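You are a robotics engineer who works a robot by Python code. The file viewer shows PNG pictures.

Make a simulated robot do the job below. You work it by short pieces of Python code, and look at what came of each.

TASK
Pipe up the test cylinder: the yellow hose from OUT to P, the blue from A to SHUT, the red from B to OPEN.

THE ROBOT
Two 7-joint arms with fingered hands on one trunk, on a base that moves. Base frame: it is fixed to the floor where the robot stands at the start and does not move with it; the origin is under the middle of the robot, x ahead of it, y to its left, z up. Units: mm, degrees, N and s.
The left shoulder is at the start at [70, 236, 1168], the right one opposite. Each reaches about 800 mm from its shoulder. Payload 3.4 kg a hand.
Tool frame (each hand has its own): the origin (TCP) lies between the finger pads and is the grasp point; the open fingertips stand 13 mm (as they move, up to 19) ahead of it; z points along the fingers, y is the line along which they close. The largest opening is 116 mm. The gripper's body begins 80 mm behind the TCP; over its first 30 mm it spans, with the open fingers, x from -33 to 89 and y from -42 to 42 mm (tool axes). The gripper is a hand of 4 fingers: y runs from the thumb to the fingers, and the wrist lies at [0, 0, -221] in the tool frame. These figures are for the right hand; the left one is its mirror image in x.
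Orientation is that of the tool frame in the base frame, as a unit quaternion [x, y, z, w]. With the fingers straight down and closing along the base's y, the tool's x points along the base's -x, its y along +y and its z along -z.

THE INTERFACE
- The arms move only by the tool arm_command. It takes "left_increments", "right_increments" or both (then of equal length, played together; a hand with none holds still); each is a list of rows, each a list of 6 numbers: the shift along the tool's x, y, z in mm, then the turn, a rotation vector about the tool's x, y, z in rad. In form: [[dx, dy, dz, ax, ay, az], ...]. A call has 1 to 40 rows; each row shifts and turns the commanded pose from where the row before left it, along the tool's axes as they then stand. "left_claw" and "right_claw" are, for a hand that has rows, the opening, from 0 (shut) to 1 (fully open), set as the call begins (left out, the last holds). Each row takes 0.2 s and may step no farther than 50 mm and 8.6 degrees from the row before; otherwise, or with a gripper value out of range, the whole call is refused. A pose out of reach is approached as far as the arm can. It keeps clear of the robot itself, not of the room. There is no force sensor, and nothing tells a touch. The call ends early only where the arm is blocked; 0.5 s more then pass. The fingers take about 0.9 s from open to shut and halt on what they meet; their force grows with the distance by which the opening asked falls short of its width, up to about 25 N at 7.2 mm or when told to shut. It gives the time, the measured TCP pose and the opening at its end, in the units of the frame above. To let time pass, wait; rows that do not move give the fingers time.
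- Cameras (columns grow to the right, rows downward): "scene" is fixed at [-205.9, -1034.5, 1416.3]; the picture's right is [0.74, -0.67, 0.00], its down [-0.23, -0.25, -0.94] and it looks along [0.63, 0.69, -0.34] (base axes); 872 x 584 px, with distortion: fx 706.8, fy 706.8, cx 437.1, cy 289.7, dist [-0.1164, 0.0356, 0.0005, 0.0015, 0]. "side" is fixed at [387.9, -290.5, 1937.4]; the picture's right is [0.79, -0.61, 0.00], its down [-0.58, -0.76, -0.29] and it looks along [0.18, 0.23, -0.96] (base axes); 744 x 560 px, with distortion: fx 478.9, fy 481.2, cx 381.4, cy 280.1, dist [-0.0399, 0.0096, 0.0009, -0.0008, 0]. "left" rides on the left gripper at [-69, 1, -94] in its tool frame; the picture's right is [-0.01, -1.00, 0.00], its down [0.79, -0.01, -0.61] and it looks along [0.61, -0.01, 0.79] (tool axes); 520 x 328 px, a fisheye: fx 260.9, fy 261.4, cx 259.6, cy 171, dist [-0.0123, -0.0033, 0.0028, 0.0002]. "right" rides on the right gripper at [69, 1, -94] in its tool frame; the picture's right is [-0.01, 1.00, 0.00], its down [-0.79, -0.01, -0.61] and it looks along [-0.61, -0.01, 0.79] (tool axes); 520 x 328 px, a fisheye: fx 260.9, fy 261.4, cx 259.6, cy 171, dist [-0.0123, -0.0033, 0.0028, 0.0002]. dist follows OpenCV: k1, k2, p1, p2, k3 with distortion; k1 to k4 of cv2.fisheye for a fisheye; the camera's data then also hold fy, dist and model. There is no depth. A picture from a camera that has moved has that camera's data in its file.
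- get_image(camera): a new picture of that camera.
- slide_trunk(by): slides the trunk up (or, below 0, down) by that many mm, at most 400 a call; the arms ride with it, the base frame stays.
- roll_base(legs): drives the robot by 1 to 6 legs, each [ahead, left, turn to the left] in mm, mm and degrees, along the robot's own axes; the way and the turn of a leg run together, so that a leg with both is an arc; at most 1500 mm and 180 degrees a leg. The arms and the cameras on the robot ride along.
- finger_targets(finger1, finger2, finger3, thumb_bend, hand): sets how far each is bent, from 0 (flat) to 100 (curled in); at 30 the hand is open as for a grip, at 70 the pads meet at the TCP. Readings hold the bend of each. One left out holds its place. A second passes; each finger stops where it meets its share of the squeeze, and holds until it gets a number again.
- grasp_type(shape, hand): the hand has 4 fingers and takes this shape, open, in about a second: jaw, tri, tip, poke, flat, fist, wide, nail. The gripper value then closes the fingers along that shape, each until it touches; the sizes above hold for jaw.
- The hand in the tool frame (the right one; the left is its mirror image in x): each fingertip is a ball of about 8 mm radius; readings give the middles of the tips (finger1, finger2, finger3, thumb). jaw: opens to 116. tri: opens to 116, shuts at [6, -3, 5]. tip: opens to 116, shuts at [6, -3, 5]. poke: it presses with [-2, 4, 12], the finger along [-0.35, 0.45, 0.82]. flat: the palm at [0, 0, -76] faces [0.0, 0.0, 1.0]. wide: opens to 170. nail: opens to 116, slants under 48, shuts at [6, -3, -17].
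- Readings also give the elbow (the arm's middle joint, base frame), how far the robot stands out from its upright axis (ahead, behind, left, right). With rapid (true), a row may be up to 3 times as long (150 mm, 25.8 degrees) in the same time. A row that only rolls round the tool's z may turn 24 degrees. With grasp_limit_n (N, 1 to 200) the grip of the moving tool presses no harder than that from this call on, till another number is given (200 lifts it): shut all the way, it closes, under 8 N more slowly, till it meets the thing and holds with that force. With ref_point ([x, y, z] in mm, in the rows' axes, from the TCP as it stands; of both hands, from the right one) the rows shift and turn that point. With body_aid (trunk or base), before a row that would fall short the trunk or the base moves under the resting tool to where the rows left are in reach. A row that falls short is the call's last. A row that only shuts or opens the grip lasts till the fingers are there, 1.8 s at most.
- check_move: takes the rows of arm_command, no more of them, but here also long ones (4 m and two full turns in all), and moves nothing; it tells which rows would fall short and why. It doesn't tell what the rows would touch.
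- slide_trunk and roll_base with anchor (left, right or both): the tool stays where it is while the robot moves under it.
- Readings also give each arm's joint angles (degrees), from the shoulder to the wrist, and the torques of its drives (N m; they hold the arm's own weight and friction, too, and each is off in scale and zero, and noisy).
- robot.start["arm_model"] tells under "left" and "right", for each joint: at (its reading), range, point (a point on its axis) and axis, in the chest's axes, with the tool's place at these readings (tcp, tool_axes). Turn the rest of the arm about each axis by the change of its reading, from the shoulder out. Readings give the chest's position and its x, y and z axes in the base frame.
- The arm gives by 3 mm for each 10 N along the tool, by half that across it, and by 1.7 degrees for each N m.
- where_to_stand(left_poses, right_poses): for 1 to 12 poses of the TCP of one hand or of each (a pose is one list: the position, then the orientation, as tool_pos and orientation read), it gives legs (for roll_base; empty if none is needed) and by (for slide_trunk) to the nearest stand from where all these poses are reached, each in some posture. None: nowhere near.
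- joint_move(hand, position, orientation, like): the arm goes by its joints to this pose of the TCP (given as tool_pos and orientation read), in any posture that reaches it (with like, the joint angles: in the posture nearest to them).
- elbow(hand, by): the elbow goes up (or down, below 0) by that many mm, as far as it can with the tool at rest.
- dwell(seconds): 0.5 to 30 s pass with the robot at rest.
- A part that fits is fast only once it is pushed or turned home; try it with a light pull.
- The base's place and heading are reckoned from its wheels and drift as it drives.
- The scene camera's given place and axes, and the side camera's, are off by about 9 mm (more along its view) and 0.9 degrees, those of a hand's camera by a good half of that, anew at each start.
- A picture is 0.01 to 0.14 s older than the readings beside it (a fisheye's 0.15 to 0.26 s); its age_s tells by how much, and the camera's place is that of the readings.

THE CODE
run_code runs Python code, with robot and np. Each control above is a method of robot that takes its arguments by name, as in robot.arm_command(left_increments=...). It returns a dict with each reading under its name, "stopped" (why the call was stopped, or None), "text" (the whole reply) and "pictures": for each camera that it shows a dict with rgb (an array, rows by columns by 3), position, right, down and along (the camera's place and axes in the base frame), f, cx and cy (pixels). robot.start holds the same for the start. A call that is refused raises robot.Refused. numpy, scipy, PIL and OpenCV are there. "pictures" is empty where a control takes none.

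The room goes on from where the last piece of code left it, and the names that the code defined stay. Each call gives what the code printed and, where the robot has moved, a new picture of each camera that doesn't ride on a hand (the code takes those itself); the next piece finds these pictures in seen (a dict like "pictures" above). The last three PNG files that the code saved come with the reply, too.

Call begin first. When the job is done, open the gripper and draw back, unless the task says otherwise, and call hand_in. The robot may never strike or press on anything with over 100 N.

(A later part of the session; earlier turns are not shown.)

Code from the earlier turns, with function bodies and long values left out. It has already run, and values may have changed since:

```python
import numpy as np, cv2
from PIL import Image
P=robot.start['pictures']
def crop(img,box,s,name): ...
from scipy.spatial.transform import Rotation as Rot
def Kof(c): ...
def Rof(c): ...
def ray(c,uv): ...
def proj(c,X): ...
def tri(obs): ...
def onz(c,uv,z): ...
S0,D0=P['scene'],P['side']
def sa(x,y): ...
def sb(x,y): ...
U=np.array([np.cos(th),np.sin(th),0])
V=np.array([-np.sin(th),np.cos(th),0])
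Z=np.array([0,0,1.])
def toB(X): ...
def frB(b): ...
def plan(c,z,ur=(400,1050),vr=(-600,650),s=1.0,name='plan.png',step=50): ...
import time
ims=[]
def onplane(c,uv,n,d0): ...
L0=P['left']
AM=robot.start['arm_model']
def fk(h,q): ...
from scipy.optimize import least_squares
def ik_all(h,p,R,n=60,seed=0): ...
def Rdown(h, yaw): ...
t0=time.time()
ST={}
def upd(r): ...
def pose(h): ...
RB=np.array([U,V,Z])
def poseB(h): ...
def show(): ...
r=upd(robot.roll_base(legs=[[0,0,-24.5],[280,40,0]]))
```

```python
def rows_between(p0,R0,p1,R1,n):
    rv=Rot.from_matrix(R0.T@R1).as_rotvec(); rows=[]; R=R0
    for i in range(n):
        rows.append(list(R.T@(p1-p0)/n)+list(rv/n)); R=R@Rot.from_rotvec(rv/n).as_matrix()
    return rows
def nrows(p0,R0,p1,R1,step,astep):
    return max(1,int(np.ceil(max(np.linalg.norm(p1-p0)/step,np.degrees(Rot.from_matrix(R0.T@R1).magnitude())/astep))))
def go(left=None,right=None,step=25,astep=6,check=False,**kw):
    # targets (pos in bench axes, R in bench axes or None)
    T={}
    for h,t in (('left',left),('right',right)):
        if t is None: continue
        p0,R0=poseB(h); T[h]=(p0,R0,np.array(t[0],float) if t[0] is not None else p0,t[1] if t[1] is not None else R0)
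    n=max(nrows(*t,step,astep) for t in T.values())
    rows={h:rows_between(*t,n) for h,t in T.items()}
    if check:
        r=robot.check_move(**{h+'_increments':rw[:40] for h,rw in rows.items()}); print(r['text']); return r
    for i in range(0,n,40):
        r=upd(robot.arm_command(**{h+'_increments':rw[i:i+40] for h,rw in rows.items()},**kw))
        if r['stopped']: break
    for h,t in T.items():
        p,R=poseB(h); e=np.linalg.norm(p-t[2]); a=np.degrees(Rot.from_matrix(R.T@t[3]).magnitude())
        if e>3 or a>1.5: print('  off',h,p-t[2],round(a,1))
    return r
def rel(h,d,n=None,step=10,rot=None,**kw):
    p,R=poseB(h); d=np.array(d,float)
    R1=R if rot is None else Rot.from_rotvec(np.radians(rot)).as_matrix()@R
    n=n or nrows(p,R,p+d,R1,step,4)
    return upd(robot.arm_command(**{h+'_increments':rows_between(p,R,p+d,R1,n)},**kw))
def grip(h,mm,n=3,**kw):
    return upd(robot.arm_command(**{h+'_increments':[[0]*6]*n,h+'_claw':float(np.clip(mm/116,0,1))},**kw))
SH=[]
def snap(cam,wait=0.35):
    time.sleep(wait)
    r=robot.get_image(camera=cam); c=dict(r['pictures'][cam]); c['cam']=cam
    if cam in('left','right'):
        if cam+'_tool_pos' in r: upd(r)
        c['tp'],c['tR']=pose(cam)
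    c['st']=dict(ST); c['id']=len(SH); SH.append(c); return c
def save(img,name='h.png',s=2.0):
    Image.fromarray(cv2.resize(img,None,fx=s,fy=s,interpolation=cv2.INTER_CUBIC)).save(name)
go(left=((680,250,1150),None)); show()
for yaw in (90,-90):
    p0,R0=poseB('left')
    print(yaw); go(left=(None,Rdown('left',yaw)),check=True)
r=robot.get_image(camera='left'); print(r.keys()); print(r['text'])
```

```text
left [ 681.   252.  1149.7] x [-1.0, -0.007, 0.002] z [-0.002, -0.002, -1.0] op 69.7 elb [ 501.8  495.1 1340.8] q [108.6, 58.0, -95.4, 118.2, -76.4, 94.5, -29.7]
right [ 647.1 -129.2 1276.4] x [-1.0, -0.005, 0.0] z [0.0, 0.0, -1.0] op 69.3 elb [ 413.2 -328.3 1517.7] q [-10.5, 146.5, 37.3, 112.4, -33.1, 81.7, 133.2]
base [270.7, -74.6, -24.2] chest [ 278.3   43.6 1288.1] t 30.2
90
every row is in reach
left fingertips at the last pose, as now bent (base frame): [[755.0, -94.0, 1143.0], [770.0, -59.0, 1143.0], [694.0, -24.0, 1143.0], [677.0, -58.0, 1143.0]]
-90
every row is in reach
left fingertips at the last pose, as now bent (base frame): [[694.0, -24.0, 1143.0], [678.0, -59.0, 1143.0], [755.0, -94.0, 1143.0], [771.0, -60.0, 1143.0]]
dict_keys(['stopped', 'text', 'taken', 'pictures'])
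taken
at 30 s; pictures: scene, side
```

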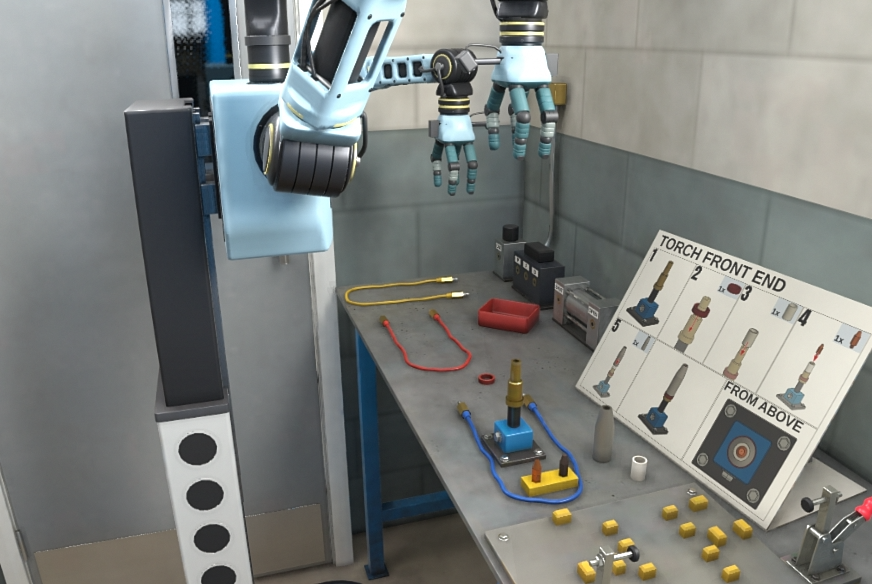

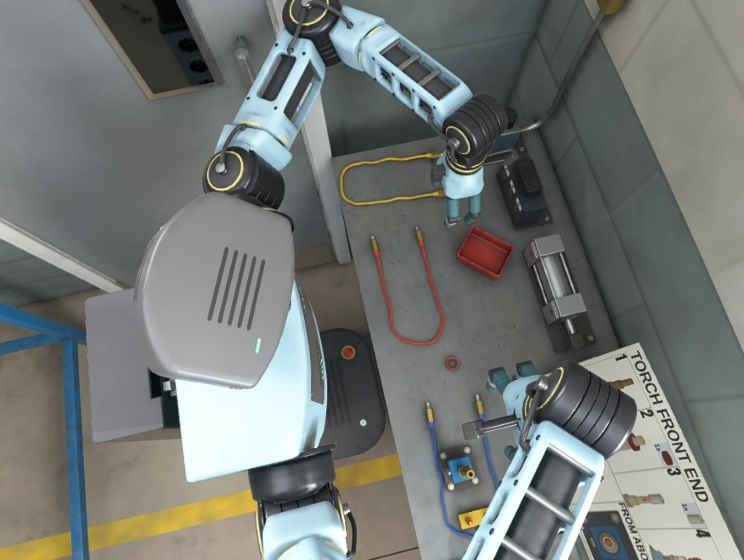

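```python
def fkJ(h,q):
    m=AM[h]; R=np.eye(3); t=np.zeros(3); js=[]; ax=[]
    for i in range(7):
        p=np.array(m['point'][i]); a=np.array(m['axis'][i]); a=a/np.linalg.norm(a)
        js.append(R@p+t); ax.append(R@a)
        Ri=cv2.Rodrigues(a*np.radians(q[i]-m['at'][i]))[0]
        t=t+R@(p-Ri@p); R=R@Ri
    p=R@np.array(m['tcp'])+t; js=np.array(js); ax=np.array(ax)
    J=np.vstack([np.cross(ax,p-js).T,200*ax.T])
    return p,R@np.array(m['tool_axes']).T,js,J
def ik(h,p,R,q,it=60):
    q=np.array(q,float)
    for _ in range(it):
        a,b,js,J=fkJ(h,q); e=np.r_[p-a,200*Rot.from_matrix(R@b.T).as_rotvec()]
        if np.linalg.norm(e)<0.3: return q,js,J
        dq=J.T@np.linalg.solve(J@J.T+100*np.eye(6),e); dq*=min(1,0.3/np.abs(dq).max()); q+=np.degrees(dq)
    return None
def family(h,p,R,q0,stepdeg=8,n=25):
    s=ik(h,p,R,q0)
    if s is None: return []
    rg=np.array(AM[h]['range']); out=[]
    for sg in (1,-1):
        q,js,J=s; prev=None; L=[]
        for k in range(n):
            L.append((np.min(np.minimum(q-rg[:,0],rg[:,1]-q)),q.copy(),js[3].copy()))
            if L[-1][0]<-5 and k>3 and L[-1][0]<L[-2][0]: break
            nv=np.linalg.svd(J)[2][-1]
            if prev is None: nv=nv*sg*np.sign(nv[2])
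            elif nv@prev<0: nv=-nv
            prev=nv; t=ik(h,p,R,q+nv*stepdeg)
            if t is None: break
            q,js,J=t
        out=L[::-1] if sg==1 else out+L[1:]
    return out
qL=[50,40,-46,60,-122,87,96]
for base in ((330,20,1288),(350,20,1350)):
  print('BASE',base)
  for nm,b in (('OUT',(858,516,912)),('y2',(725,410,864)),('y1',(735,520,864))):
    F=family('left',np.array(b)-base,Rdown('left',0),qL,stepdeg=16)
    print(nm)
    for m,q,e in F:
        if m>0 and e[2]<-20: print('   ',round(m),q,e+base)
```

```text
BASE (330, 20, 1288)
OUT
    6 [  42.5   31.1    0.6   47.8 -158.1   94.7   69.2] [ 577.   397.6 1135.4]
    16 [  42.9   35.8   -9.6   47.8 -147.6   92.7   73. ] [ 571.5  412.1 1143.3]
    25 [  44.4   40.2  -20.3   47.8 -137.6   90.2   76.3] [ 567.7  425.  1153.6]
    28 [  47.    44.2  -31.5   47.8 -128.    87.3   79. ] [ 565.5  436.  1165.6]
    31 [  50.7   47.5  -43.1   47.8 -119.    84.1   81.1] [ 565.   444.6 1178.5]
    34 [  55.3   50.1  -55.    47.8 -110.6   80.8   82.6] [ 565.9  451.  1191.8]
    37 [  60.5   51.9  -67.1   47.8 -102.6   77.5   83.6] [ 567.9  455.3 1205. ]
    41 [ 66.2  53.  -79.4  47.8 -94.8  74.3  84.1] [ 570.9  457.6 1217.9]
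    44 [ 72.1  53.3 -91.7  47.8 -87.1  71.1  84.2] [ 574.8  458.2 1230.5]
    43 [  78.    52.8 -103.9   47.8  -79.2   67.9   83.8] [ 579.5  457.1 1242.7]
    31 [  83.5   51.5 -116.    47.8  -71.    64.7   82.9] [ 585.1  454.3 1254.5]
    19 [  88.4   49.6 -127.7   47.7  -62.3   61.6   81.4] [ 591.5  449.7 1265.8]
y2
    8 [  -0.1   24.1    9.9  100.2 -155.5  103.4   85.1] [ 425.8  372.5 1040.6]
    15 [  -1.3   32.8    4.   100.2 -146.7   99.6   92.2] [ 421.3  405.8 1058.7]
    20 [  -1.4   41.6   -2.5  100.2 -138.4   94.7   98.6] [ 421.3  436.6 1082.1]
    26 [  -0.1   50.2   -9.9  100.2 -130.9   89.1  104.2] [ 425.7  463.  1109.1]
    32 [   3.3   58.   -18.7  100.2 -124.3   83.3  108.6] [ 433.6  483.1 1137.2]
    37 [   9.    64.3  -28.9  100.2 -118.9   77.9  112. ] [ 443.   496.6 1162.6]
    42 [  16.8   68.8  -40.1  100.2 -114.9   73.5  114.3] [ 452.2  504.5 1183.5]
    44 [  25.9   71.8  -51.8  100.2 -111.7   69.9  115.9] [ 460.2  508.9 1199.8]
    44 [  35.6   73.6  -63.6  100.2 -109.3   67.   117.1] [ 467.2  511.3 1212.9]
    44 [  45.7   74.6  -75.5  100.2 -107.1   64.4  118. ] [ 473.6  512.5 1224.1]
    44 [  55.9   75.   -87.4  100.2 -105.2   62.1  118.8] [ 479.7  513.  1234.3]
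    44 [  66.1   74.9  -99.3  100.2 -103.2   59.7  119.5] [ 485.9  512.8 1244.2]
    36 [  76.3   74.1 -111.2  100.2 -101.2   57.2  120.1] [ 492.7  511.9 1254.5]
    24 [  86.2   72.7 -123.   100.2  -98.8   54.3  120.7] [ 500.6  510.1 1265.9]
y1
    1 [  10.2   24.2   24.4   81.8 -162.6  101.4   63.9] [ 466.8  378.9 1052.1]
    11 [   7.1   31.3   17.7   81.9 -152.7   98.8   70.4] [ 453.1  405.7 1064.3]
    20 [   4.7   38.9   10.8   81.9 -143.1   95.    76.5] [ 443.1  431.9 1081.7]
    25 [   3.4   46.7    3.3   81.9 -133.9   90.3   81.8] [ 437.4  456.2 1103.7]
    30 [   3.6   54.3   -5.    81.9 -125.3   84.9   86.3] [ 436.3  476.9 1128.9]
    36 [   5.8   61.4  -14.5   81.9 -117.6   79.4   89.7] [ 439.2  492.8 1154.5]
    41 [  10.6   67.1  -25.3   81.9 -111.1   74.3   92. ] [ 444.8  503.4 1177.4]
    45 [  17.7   71.3  -37.    81.9 -106.1   70.2   93.5] [ 451.   509.6 1195.9]
    48 [  26.2   74.   -49.1   81.9 -102.2   66.9   94.4] [ 456.9  513.1 1210.2]
    51 [ 35.5  75.7 -61.2  81.9 -99.   64.2  94.9] [ 462.2  515.  1221.4]
    53 [ 45.2  76.7 -73.4  81.9 -96.3  62.   95.3] [ 467.1  516.  1230.9]
    55 [ 55.1  77.1 -85.5  81.8 -93.8  59.9  95.5] [ 471.9  516.4 1239.3]
    49 [ 65.1  77.  -97.6  81.8 -91.3  57.9  95.6] [ 476.8  516.3 1247.4]
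    37 [  75.    76.5 -109.6   81.8  -88.6   55.7   95.6] [ 482.2  515.8 1255.7]
    25 [  84.6   75.3 -121.7   81.8  -85.6   53.4   95.4] [ 488.5  514.6 1264.7]
BASE (350, 20, 1350)
OUT
    7 [  36.8   30.1    1.3   44.8 -157.2   86.5   68.3] [ 582.3  393.9 1178.5]
    17 [  37.2   34.6   -9.3   44.8 -146.9   84.6   71.9] [ 577.9  407.7 1186.2]
    27 [  38.6   38.9  -20.2   44.8 -137.    82.1   75. ] [ 575.4  420.1 1195.9]
    36 [  41.    42.7  -31.6   44.8 -127.5   79.3   77.7] [ 574.7  430.6 1207.2]
    39 [  44.4   46.   -43.3   44.9 -118.5   76.2   79.7] [ 575.6  439.  1219.2]
    42 [  48.8   48.4  -55.3   44.8 -109.9   73.    81.2] [ 578.1  445.1 1231.5]
    43 [  53.7   50.2  -67.5   44.8 -101.6   69.8   82.1] [ 581.7  449.3 1243.7]
    43 [ 59.   51.2 -79.7  44.8 -93.5  66.6  82.6] [ 586.1  451.6 1255.5]
    43 [ 64.6  51.4 -91.9  44.8 -85.4  63.5  82.5] [ 591.4  452.1 1266.8]
    43 [  70.    50.9 -104.1   44.8  -77.2   60.4   82. ] [ 597.4  451.  1277.7]
    31 [  75.1   49.8 -116.    44.8  -68.5   57.4   80.9] [ 604.1  448.3 1288. ]
    19 [  79.7   47.9 -127.6   44.8  -59.3   54.5   79.2] [ 611.4  443.8 1297.6]
    8 [  83.5   45.4 -138.7   44.7  -49.4   51.9   76.8] [ 619.2  437.7 1306.1]
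y2
    5 [  -4.8   20.8   10.2   94.6 -158.7   93.3   82.2] [ 424.7  358.  1094.8]
    14 [  -6.    29.5    3.4   94.6 -150.4   89.9   89.3] [ 421.7  392.  1111.1]
    21 [  -5.9   38.2   -3.9   94.6 -142.6   85.5   95.9] [ 424.   423.5 1132.1]
    29 [  -4.3   46.6  -12.    94.6 -135.4   80.4  101.8] [ 431.2  450.6 1156.2]
    35 [  -0.8   54.1  -21.3   94.6 -129.1   75.1  106.7] [ 442.1  471.6 1181. ]
    40 [   4.9   60.3  -31.8   94.6 -123.9   70.1  110.6] [ 454.6  486.1 1204. ]
    44 [  12.3   64.8  -43.2   94.6 -119.7   65.7  113.5] [ 466.8  495.2 1223.4]
    48 [  21.    67.8  -55.    94.6 -116.4   62.   115.7] [ 477.9  500.5 1239.4]
    49 [  30.4   69.7  -66.9   94.6 -113.6   58.8  117.5] [ 487.8  503.5 1252.7]
    49 [  40.1   70.7  -78.9   94.6 -111.2   55.9  118.9] [ 497.1  505.  1264.3]
    49 [  49.9   71.   -90.9   94.6 -108.9   53.1  120.1] [ 506.2  505.4 1275.1]
    44 [  59.7   70.6 -102.9   94.6 -106.6   50.3  121.3] [ 515.7  504.8 1285.8]
    32 [  69.4   69.4 -114.9   94.6 -104.1   47.2  122.4] [ 526.   503.1 1296.8]
    20 [  78.7   67.4 -126.8   94.6 -101.1   43.7  123.5] [ 538.   499.8 1308.8]
    8 [  87.2   64.2 -138.6   94.6  -97.5   39.4  124.6] [ 552.5  494.1 1322.4]
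y1
    9 [   3.6   27.9   18.5   76.  -155.1   89.4   67.3] [ 459.9  391.9 1114.8]
    18 [   1.3   35.2   10.6   76.  -145.8   86.    73.3] [ 451.2  418.  1130.5]
    27 [   0.2   42.7    2.4   76.  -136.8   81.7   78.7] [ 447.3  442.4 1150.1]
    36 [   0.6   50.    -6.7   76.  -128.4   76.8   83.3] [ 448.2  463.6 1172.3]
    43 [   3.    56.8  -16.7   76.  -120.8   71.6   87. ] [ 453.2  480.4 1195. ]
    48 [   7.5   62.4  -27.7   76.  -114.1   66.8   89.7] [ 460.9  492.2 1216. ]
    52 [  13.9   66.5  -39.5   76.  -108.6   62.5   91.5] [ 469.3  499.8 1233.7]
    56 [  21.8   69.4  -51.7   76.  -104.    58.9   92.7] [ 477.6  504.3 1248. ]
    59 [  30.4   71.3  -63.9   76.  -100.1   55.9   93.5] [ 485.3  506.9 1259.9]
    62 [ 39.6  72.3 -76.2  76.  -96.6  53.1  94. ] [ 492.7  508.3 1270.1]
    59 [ 48.9  72.7 -88.5  76.  -93.2  50.6  94.3] [ 500.1  508.7 1279.4]
    46 [  58.2   72.4 -100.7   76.   -89.7   48.    94.4] [ 507.7  508.4 1288.3]
    34 [  67.4   71.6 -112.9   76.   -85.9   45.3   94.2] [ 516.1  507.3 1297.3]
    22 [  76.1   70.  -125.1   76.   -81.4   42.4   93.7] [ 525.8  505.1 1306.7]
    10 [  84.    67.5 -136.9   76.   -75.9   39.    92.7] [ 537.4  501.4 1316.9]
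at 30 s; pictures: none, as the robot has not moved
```

```python
upd(robot.roll_base(legs=[[0,-45,0],[90,0,0]])); show()
q=np.array(ST['left_joint angles'])
p0,R0=poseB('left')
for yaw in (90,-90):
    print(yaw,ik('left',fkJ('left',q)[0],Rdown('left',yaw),q)[0])
```

```text
left [ 768.3  206.8 1148.4] x [-1.0, -0.007, -0.0] z [0.0, -0.002, -1.0] op 69.7 elb [ 593.7  454.6 1340. ] q [108.6, 57.9, -95.3, 118.1, -76.4, 94.5, -29.7]
right [ 732.7 -174.7 1276.8] x [-1.0, -0.005, -0.002] z [0.002, 0.0, -1.0] op 69.4 elb [ 500.8 -374.8 1516.1] q [-10.4, 146.5, 37.4, 112.5, -33.1, 81.8, 133.2]
base [327.7, -156.8, -24.3] chest [ 365.5   -1.2 1288.6] t 32.7
90 [ 104.7   57.9  -91.   117.9  -77.6   96.5 -119.3]
-90 [ 112.8   57.5 -100.   117.9  -74.8   92.6   59.7]
at 33 s; pictures: scene, side
```

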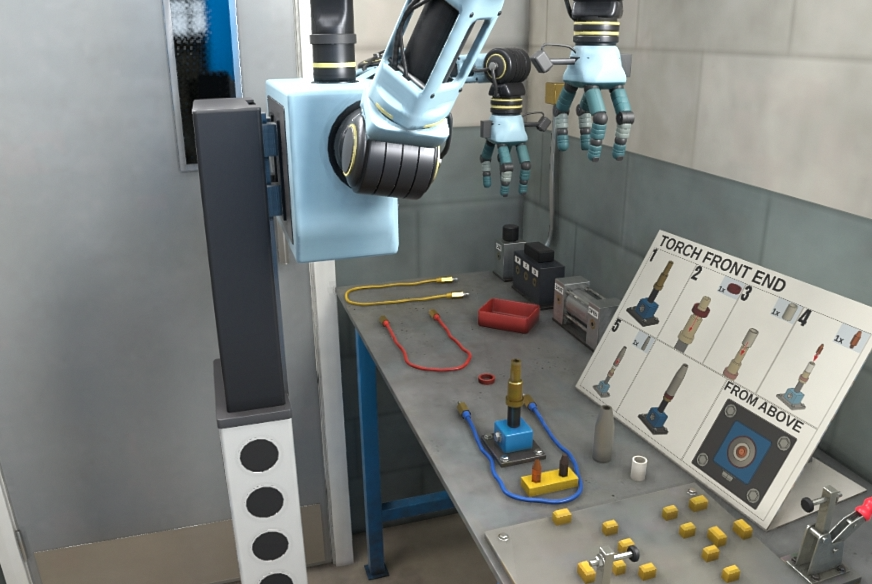

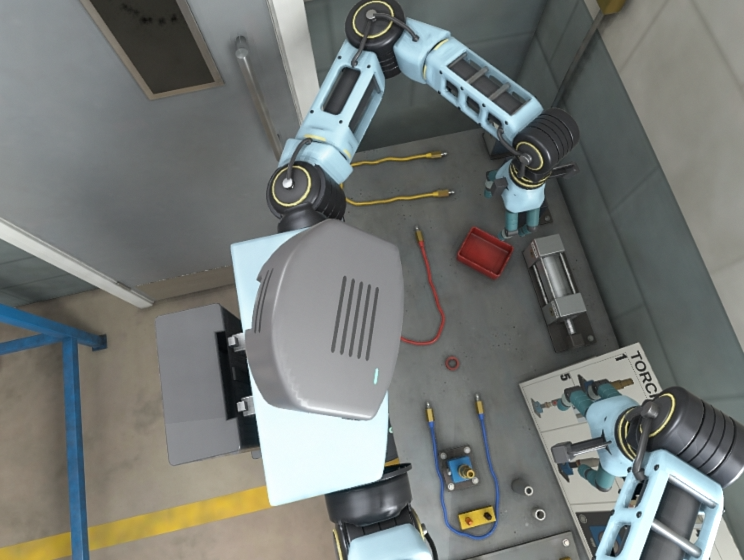

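```python
go(left=((760,260,1080),Rdown('left',-90)),astep=8)
go(left=((750,320,1030),Rdown('left',0)),astep=8); show()
upd(robot.elbow(hand='left',by=-100)); show()
c=snap('left'); save(c['rgb'])
```

```text
off left [ 2.9 -1.6  0.4] 0.4
left [ 748.6  321.1 1028.1] x [1.0, 0.002, 0.001] z [0.001, -0.006, -1.0] op 69.7 elb [ 504.1  501.8 1290.1] q [96.9, 80.5, -104.4, 122.8, -93.2, 82.6, 132.1]
right [ 734.8 -173.1 1276.5] x [-1.0, -0.005, 0.0] z [0.0, 0.0, -1.0] op 69.4 elb [ 501.6 -372.5 1521.1] q [-10.6, 146.5, 37.3, 112.5, -33.2, 81.6, 133.2]
base [327.7, -156.8, -24.3] chest [ 366.2   -0.6 1289.7] t 39.4
left [ 748.5  319.5 1030.3] x [1.0, 0.002, 0.001] z [0.001, -0.006, -1.0] op 69.7 elb [ 498.9  484.9 1195.7] q [21.8, 68.2, -21.3, 122.9, -106.1, 102.0, 128.9]
right [ 734.7 -173.1 1276.4] x [-1.0, -0.005, 0.0] z [0.0, 0.0, -1.0] op 69.4 elb [ 503.9 -371.4 1517.3] q [-10.6, 146.5, 37.4, 112.4, -33.2, 81.8, 133.2]
base [327.7, -156.8, -24.3] chest [ 365.9   -0.9 1287.1] t 41.5
at 42 s; pictures: scene, side, h.png
```

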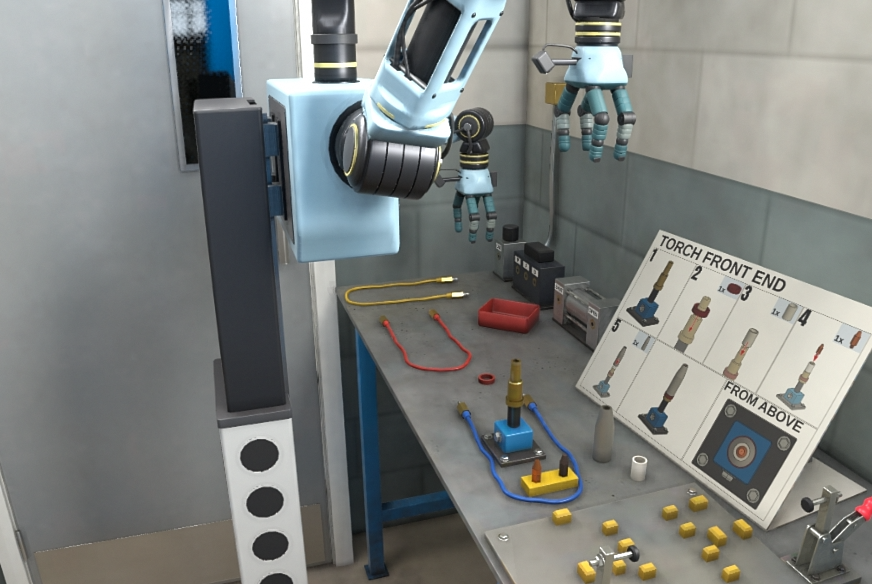

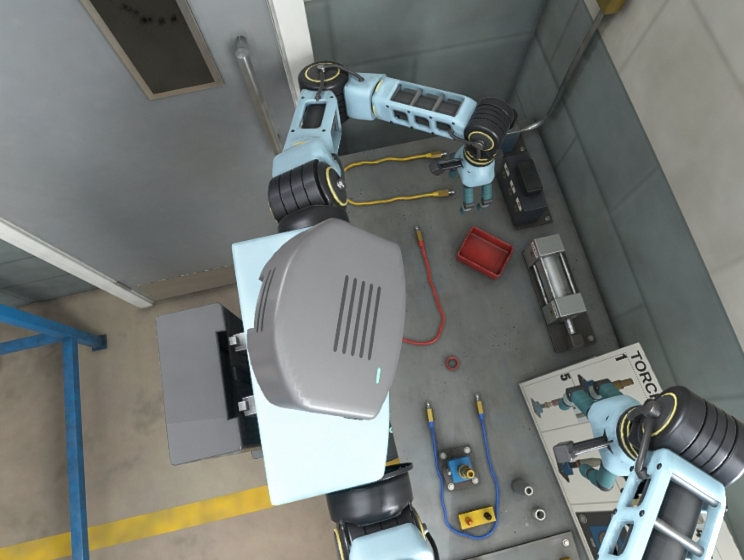

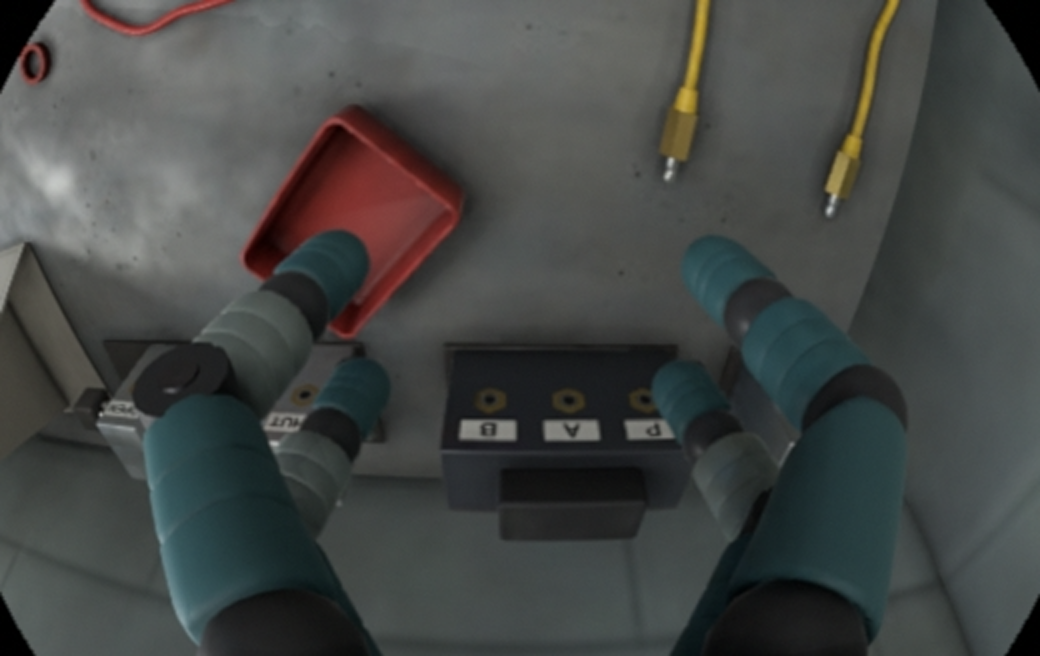

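```python
EST={}
def reset_est(h):
    p,R=poseB(h); EST[h]={'p':p,'R':R,'n':1}
for h in ('left','right'): reset_est(h)
def blend(h,nmax=8):
    e=EST[h]; p,R=poseB(h); d=p-e['p']; rv=Rot.from_matrix(e['R'].T@R).as_rotvec()
    if np.linalg.norm(d)>7 or np.linalg.norm(rv)>0.04:
        print('  est reset',h,d,np.degrees(rv)); reset_est(h); return
    e['n']=min(e['n']+1,nmax); k=1/e['n']; e['p']=e['p']+k*d; e['R']=e['R']@Rot.from_rotvec(k*rv).as_matrix()
def play(rows,learn=True,**kw):
    r=upd(robot.arm_command(**{h+'_increments':rw for h,rw in rows.items()},**kw))
    for h,rw in rows.items():
        e=EST[h]
        for a in rw:
            e['p']=e['p']+e['R']@np.array(a[:3]); e['R']=e['R']@Rot.from_rotvec(a[3:]).as_matrix()
    if learn:
        for h in EST: blend(h)
    return r
def go(left=None,right=None,step=25,astep=6,check=False,learn=True,**kw):
    T={}
    for h,t in (('left',left),('right',right)):
        if t is None: continue
        p0,R0=EST[h]['p'],EST[h]['R']; T[h]=(p0,R0,np.array(t[0],float) if t[0] is not None else p0,t[1] if t[1] is not None else R0)
    n=max(nrows(*t,step,astep) for t in T.values())
    rows={h:rows_between(*t,n) for h,t in T.items()}
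    if check:
        r=robot.check_move(**{h+'_increments':rw[:40] for h,rw in rows.items()}); print(r['text']); return r
    for i in range(0,n,40):
        r=play({h:rw[i:i+40] for h,rw in rows.items()},learn=learn,**kw)
        if r['stopped']: break
    return r
def rel(h,d,step=10,rot=None,astep=4,**kw):
    e=EST[h]; R1=e['R'] if rot is None else Rot.from_rotvec(np.radians(rot)).as_matrix()@e['R']
    return go(**{h:(e['p']+np.array(d,float),R1)},step=step,astep=astep,**kw)
def grip(h,mm,n=3,**kw):
    return play({h:[[0]*6]*n},**{h+'_claw':float(np.clip(mm/116,0,1))},**kw)
def show():
    for h in ('left','right'):
        p,R=poseB(h); e=EST[h]; print(h,'est',e['p'],'meas-est',p-e['p'],'x',np.round(R[:,0],3).tolist(),'z',np.round(R[:,2],3).tolist(),'op',ST[h+'_opening'],'elb',toB(ST[h+'_elbow']),'q',ST[h+'_joint angles'])
    print('chest',toB(ST['chest position']),'t',ST['clock'])
# nominal mounts from the start data
MNT={}
for h in ('left','right'):
    c=P[h]; p=np.array(robot.start[h+'_tool_pos']); R=Rot.from_quat(robot.start[h+'_orientation']).as_matrix()
    MNT[h]={'t':R.T@(c['position']-p),'R':Rof(c)@R}; print(h,MNT[h]['t'],np.round(MNT[h]['R'],4).tolist())
def snap(cam,wait=0.4):
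    time.sleep(wait)
    c=dict(robot.get_image(camera=cam)['pictures'][cam]); c['cam']=cam
    if cam in EST:
        c['tp'],c['tR']=EST[cam]['p'].copy(),EST[cam]['R'].copy(); c['mp'],c['mR']=poseB(cam)
        print('snap',len(SH),cam,'mount',c['mR'].T@(RB@c['position']-c['mp']))
    c['st']=dict(ST); c['est']={h:(EST[h]['p'].copy(),EST[h]['R'].copy()) for h in EST}; c['id']=len(SH); SH.append(c); return c
def flip(img): return img[::-1,::-1].copy()
go(left=((770,400,950),Rdown('left',0)),left_claw=0.8); show(); c1=snap('left')
go(left=((780,470,950),Rdown('left',0))); show(); c2=snap('left')
save(np.vstack([flip(c1['rgb']),flip(c2['rgb'])]))
```

```text
left [-70.2   2.1 -94.3] [[-0.0104, -0.9999, -0.0004], [0.7942, -0.008, -0.6075], [0.6075, -0.0065, 0.7943]]
right [ 67.7   0.8 -94.7] [[-0.0076, 1.0, 0.0008], [-0.7943, -0.0057, -0.6075], [-0.6075, -0.0052, 0.7944]]
left est [770.4 400.4 950. ] meas-est [0.4 0.4 0.1] x [1.0, -0.003, 0.0] z [0.0, -0.002, -1.0] op 94.1 elb [ 477.9  489.3 1198.7] q [12.7, 71.3, -22.5, 106.7, -110.1, 86.7, 112.6]
right est [ 734.7 -173.  1276.5] meas-est [0.  0.1 0. ] x [-1.0, -0.005, 0.0] z [0.0, 0.0, -1.0] op 69.4 elb [ 503.9 -371.4 1517.3] q [-10.6, 146.5, 37.4, 112.4, -33.2, 81.8, 133.2]
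chest [ 366.    -0.5 1287.1] t 43.1
snap 1 left mount [-69.2   1.  -93.3]
left est [780.  470.3 950. ] meas-est [ 0.1  0.6 -0.1] x [1.0, -0.003, 0.002] z [0.002, -0.002, -1.0] op 94.1 elb [ 476.3  493.8 1208.4] q [12.9, 73.9, -20.7, 95.0, -106.3, 84.1, 100.1]
right est [ 735.1 -173.1 1276.2] meas-est [ 0.7 -0.2 -0.6] x [-1.0, -0.005, 0.0] z [0.0, 0.0, -1.0] op 69.4 elb [ 503.9 -371.4 1517.3] q [-10.6, 146.5, 37.4, 112.4, -33.2, 81.8, 133.2]
chest [ 365.9   -0.4 1287.1] t 44.3
snap 2 left mount [-69.    1.9 -94.8]
at 44 s; pictures: scene, side, h.png
```

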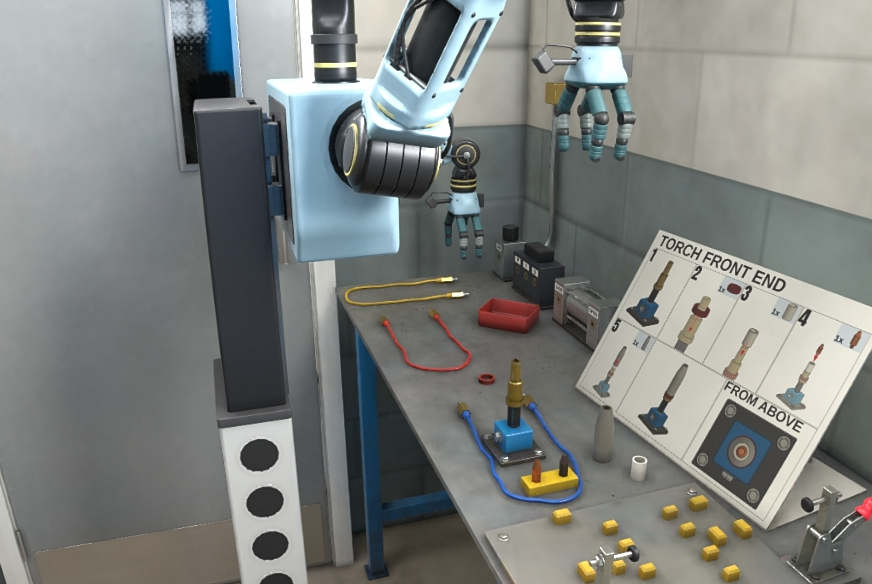

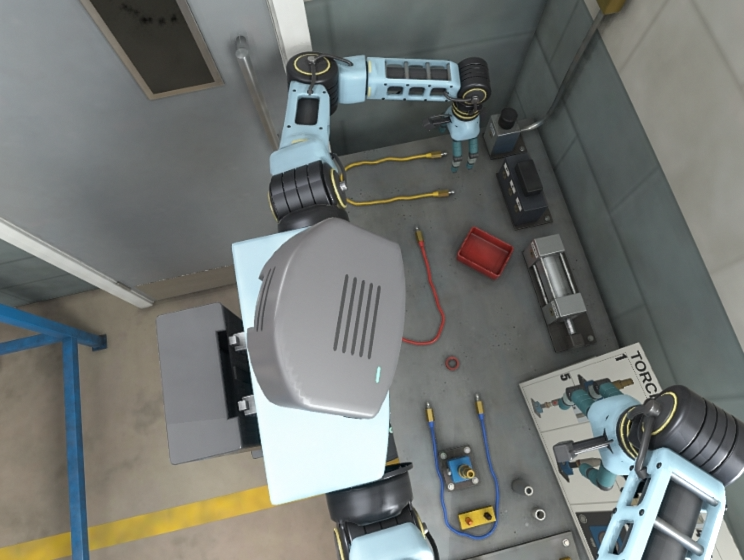

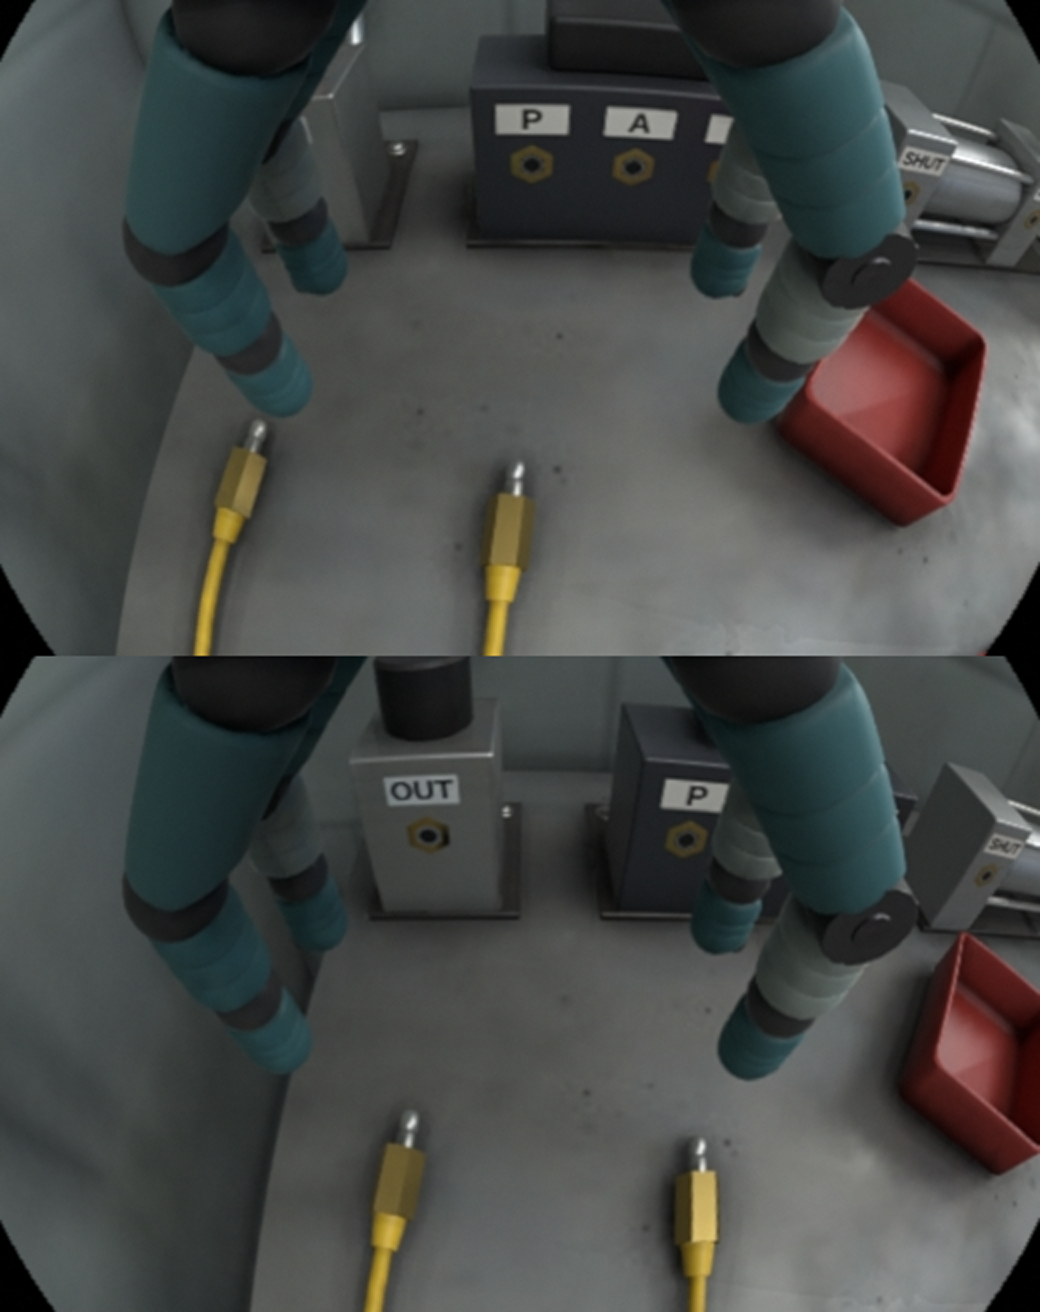

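```python
def Rt(h,yaw,tilt=0,roll=0):
    d=np.array([np.cos(np.radians(yaw)),np.sin(np.radians(yaw)),0]); l=np.cross([0,0,1],d)
    return Rot.from_rotvec(d*np.radians(roll)).as_matrix()@Rot.from_rotvec(-l*np.radians(tilt)).as_matrix()@Rdown(h,yaw)
views=[((825,495,925),0,0,70),((800,450,950),30,0,100),((830,380,920),0,0,100),((810,370,950),-30,0,100),((810,400,930),0,25,100),((760,430,920),0,0,100),((790,330,980),25,10,100),((730,470,900),0,0,100)]
cs=[]
for p,yaw,tl,op in views:
    go(left=(p,Rt('left',yaw,tl)),left_claw=op/116); cs.append(snap('left')); print(toB(ST['left_elbow']),ST['left_joint angles'])
im=np.vstack([np.hstack([flip(cs[i]['rgb']),flip(cs[i+1]['rgb'])]) for i in range(0,8,2)]); save(im,s=1.1)
```

```text
snap 3 left mount [-68.3   0.7 -95.1]
[ 516.1  470.  1173.1] [27.4, 61.2, -26.9, 76.7, -115.7, 87.5, 90.4]
snap 4 left mount [-69.8  -0.3 -94.7]
[ 493.7  480.3 1172.7] [17.8, 64.5, -19.4, 93.2, -114.8, 91.5, 131.0]
snap 5 left mount [-70.8   0.3 -95. ]
[ 530.   448.8 1146.8] [27.4, 54.5, -31.1, 91.3, -121.4, 91.8, 108.3]
snap 6 left mount [-69.6  -0.6 -95.5]
[ 519.2  464.6 1169.9] [27.1, 61.2, -32.1, 100.5, -115.7, 92.7, 84.1]
snap 7 left mount [-67.8   0.6 -94.3]
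[ 451.4  505.1 1247.2] [-6.6, 83.6, -19.2, 114.2, -122.8, 48.2, 126.1]
snap 8 left mount [-66.8   3.  -95.5]
[ 470.2  497.5 1205.8] [7.5, 74.3, -22.8, 102.6, -108.8, 79.3, 108.4]
snap 9 left mount [-68.6   0.6 -94.7]
[ 497.5  473.1 1170.5] [17.9, 63.5, -25.2, 119.7, -123.8, 93.2, 151.8]
snap 10 left mount [-67.5   0.7 -93.8]
[ 452.7  508.5 1254.6] [-5.3, 85.5, -21.0, 101.4, -100.6, 65.1, 104.1]
at 58 s; pictures: scene, side, h.png
```

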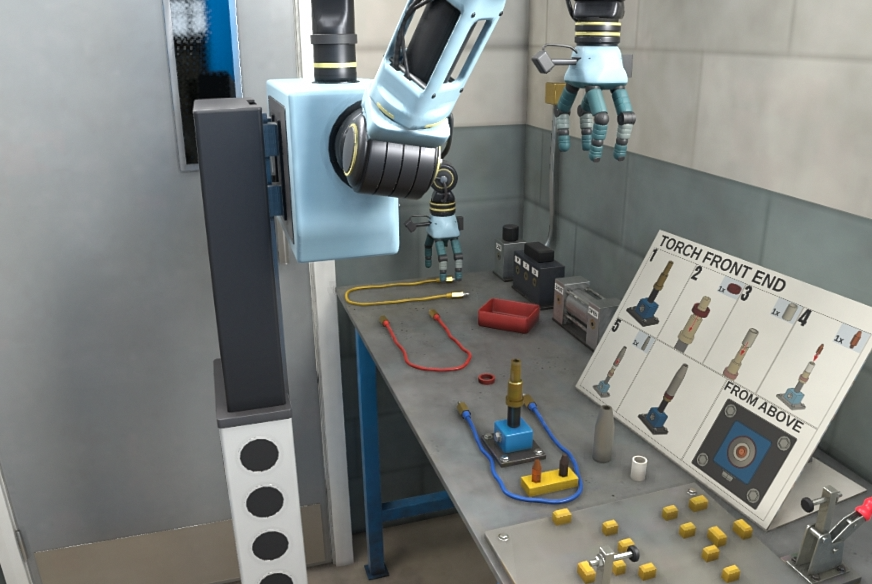

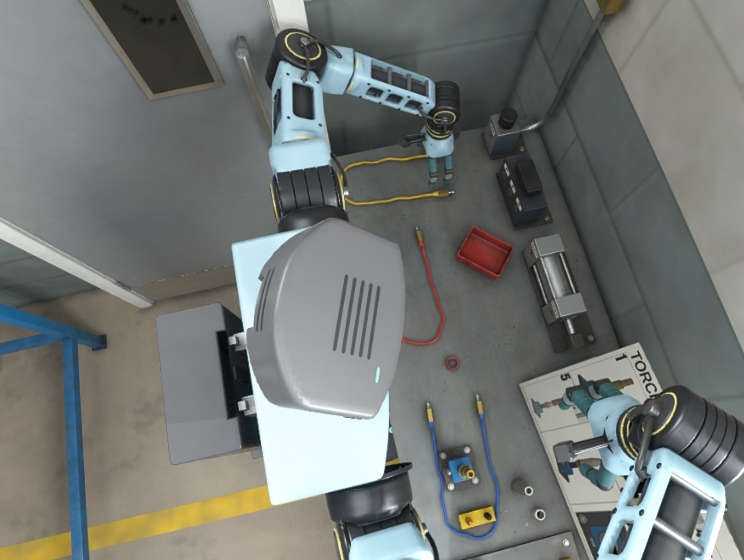

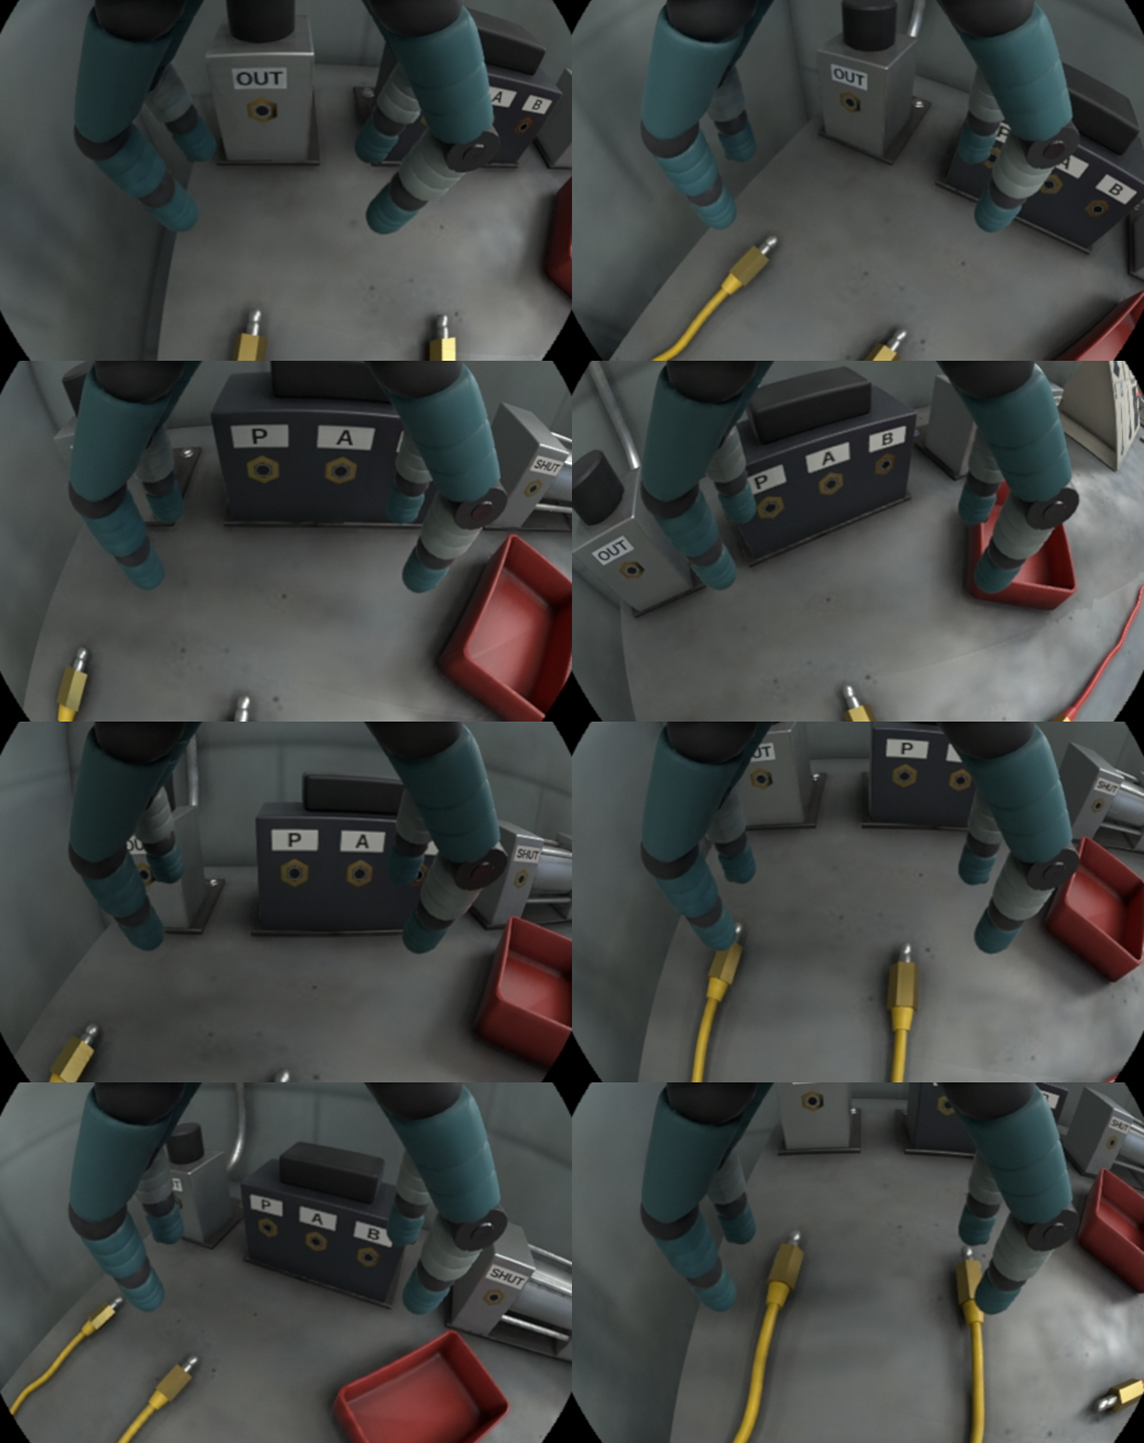

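```python
go(left=((760,450,930),Rt('left',0)))
upd(robot.elbow(hand='left',by=-70)); blend('left'); show()
CAL={h:{'t':np.array([-69. if h=='left' else 69.,1,-94.5]),'R':MNT[h]['R'].copy()} for h in MNT}
for h in CAL:
    u_,_,vt=np.linalg.svd(CAL[h]['R']); CAL[h]['R']=u_@vt
NOM={h:dict(t=CAL[h]['t'].copy(),R=CAL[h]['R'].copy()) for h in CAL}
def camB(c,cal=None,tp=None,tR=None):
    cal=cal or CAL[c['cam']]; tp=c['tp'] if tp is None else tp; tR=c['tR'] if tR is None else tR
    R=cal['R']@tR.T; d=dict(c); d.update(position=tp+tR@cal['t'],right=R[0],down=R[1],along=R[2]); return d
def camT(c):  # camera in the tool frame
    return camB(c,tp=np.zeros(3),tR=np.eye(3))
def patch(cb,X,a,b,half=(16,16),s=5):
    i=np.arange(-half[0]*s,half[0]*s+1)/s; j=np.arange(-half[1]*s,half[1]*s+1)/s
    ii,jj=np.meshgrid(i,j); W=np.array(X,float)+ii[...,None]*np.array(a,float)+jj[...,None]*np.array(b,float)
    uv=proj(cb,W.reshape(-1,3)).reshape(len(j),len(i),2).astype(np.float32)
    return cv2.remap(cb['rgb'],uv[...,0],uv[...,1],cv2.INTER_CUBIC),ii,jj
def mos(i,x,y,s=1.1):
    k=i-3; x=(x+.5)/s-.5-520*(k%2); y=(y+.5)/s-.5-328*(k//2); return np.array([519-x,327-y])
man={'OUT':{3:(262,110),4:(850,102),6:(631,569),8:(761,779),10:(812,1101)},'P':{5:(262,469),6:(769,507),7:(294,873),8:(904,776),9:(267,1227)},
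'A':{4:(1050,184),5:(341,469),6:(831,483),7:(359,874),9:(316,1241)},'B':{3:(524,126),4:(1098,209),6:(885,464),9:(368,1256)},'SHUT':{5:(534,488),7:(521,878),8:(1099,804),9:(492,1296),10:(1116,1148)},
's1':{3:(441,226),4:(962,263),5:(284,596),6:(828,599),7:(313,987),8:(921,869),9:(255,1313)},'s2':{3:(372,287),4:(881,274),5:(183,650),6:(784,668)},'s3':{3:(411,288),4:(908,290),5:(225,650),6:(810,654)}}
FT={}
for k,o in man.items():
    X,e=tri([(camB(SH[i]),mos(i,*uv)) for i,uv in o.items()]); FT[k]=X; print(k,X,np.array(e).tolist())
rows=[]
for k in ['OUT','P','A','B','SHUT']:
    rows.append(np.hstack([patch(camB(SH[i]),FT[k],(0,-1,0),(0,0,-1),s=4)[0] for i in range(11)]))
save(np.clip(np.vstack(rows)*1.6,0,255).astype(np.uint8),s=1)
```

```text
left est [760.  449.9 929.7] meas-est [-0.3 -0.3 -1. ] x [1.0, 0.004, 0.0] z [0.0, -0.002, -1.0] op 100.3 elb [ 452.8  466.9 1143.9] q [-2.4, 58.3, 1.3, 100.9, -121.5, 94.3, 98.4]
right est [ 735.6 -173.4 1275.6] meas-est [ 0.3 -0.1 -0.1] x [-1.0, -0.005, 0.0] z [0.0, 0.0, -1.0] op 69.4 elb [ 504.8 -369.2 1517.8] q [-10.6, 146.5, 37.4, 112.3, -33.2, 81.8, 133.2]
chest [ 365.8   -0.6 1286.9] t 60.4
OUT [894.5 510.2 901.5] [[0.1, -0.3], [-2.2, 1.4], [0.6, -2.7], [-0.6, -0.0], [0.4, 0.1]]
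P [889.2 394.4 906.9] [[1.0, -0.6], [1.5, -1.0], [-0.2, -0.6], [-1.1, 2.1], [-0.8, -1.0]]
A [888.1 348.4 908.6] [[-0.6, -0.5], [0.5, -0.7], [1.9, 0.2], [-0.8, 0.9], [-0.2, -0.9]]
B [888.9 303.4 908.1] [[-1.3, 0.1], [0.5, -0.2], [2.3, 1.0], [-0.4, -1.7]]
SHUT [884.5 191.  909.2] [[0.8, -1.7], [-0.5, -1.8], [-0.6, -0.4], [-0.9, -5.0], [2.0, 6.5]]
s1 [836.2 381.6 852.2] [[-1.9, 0.3], [-1.1, 1.6], [1.5, 0.3], [2.3, -0.0], [-0.7, 0.4], [-0.2, -2.4], [-0.1, -1.0]]
s2 [800.9 435.8 846.2] [[-5.6, 3.9], [5.5, 1.9], [-8.7, 1.6], [3.6, -6.5]]
s3 [800.  411.8 848.5] [[-2.5, 7.5], [3.0, 2.2], [-4.6, -1.7], [-0.7, -6.7]]
at 60 s; pictures: scene, side, h.png
```

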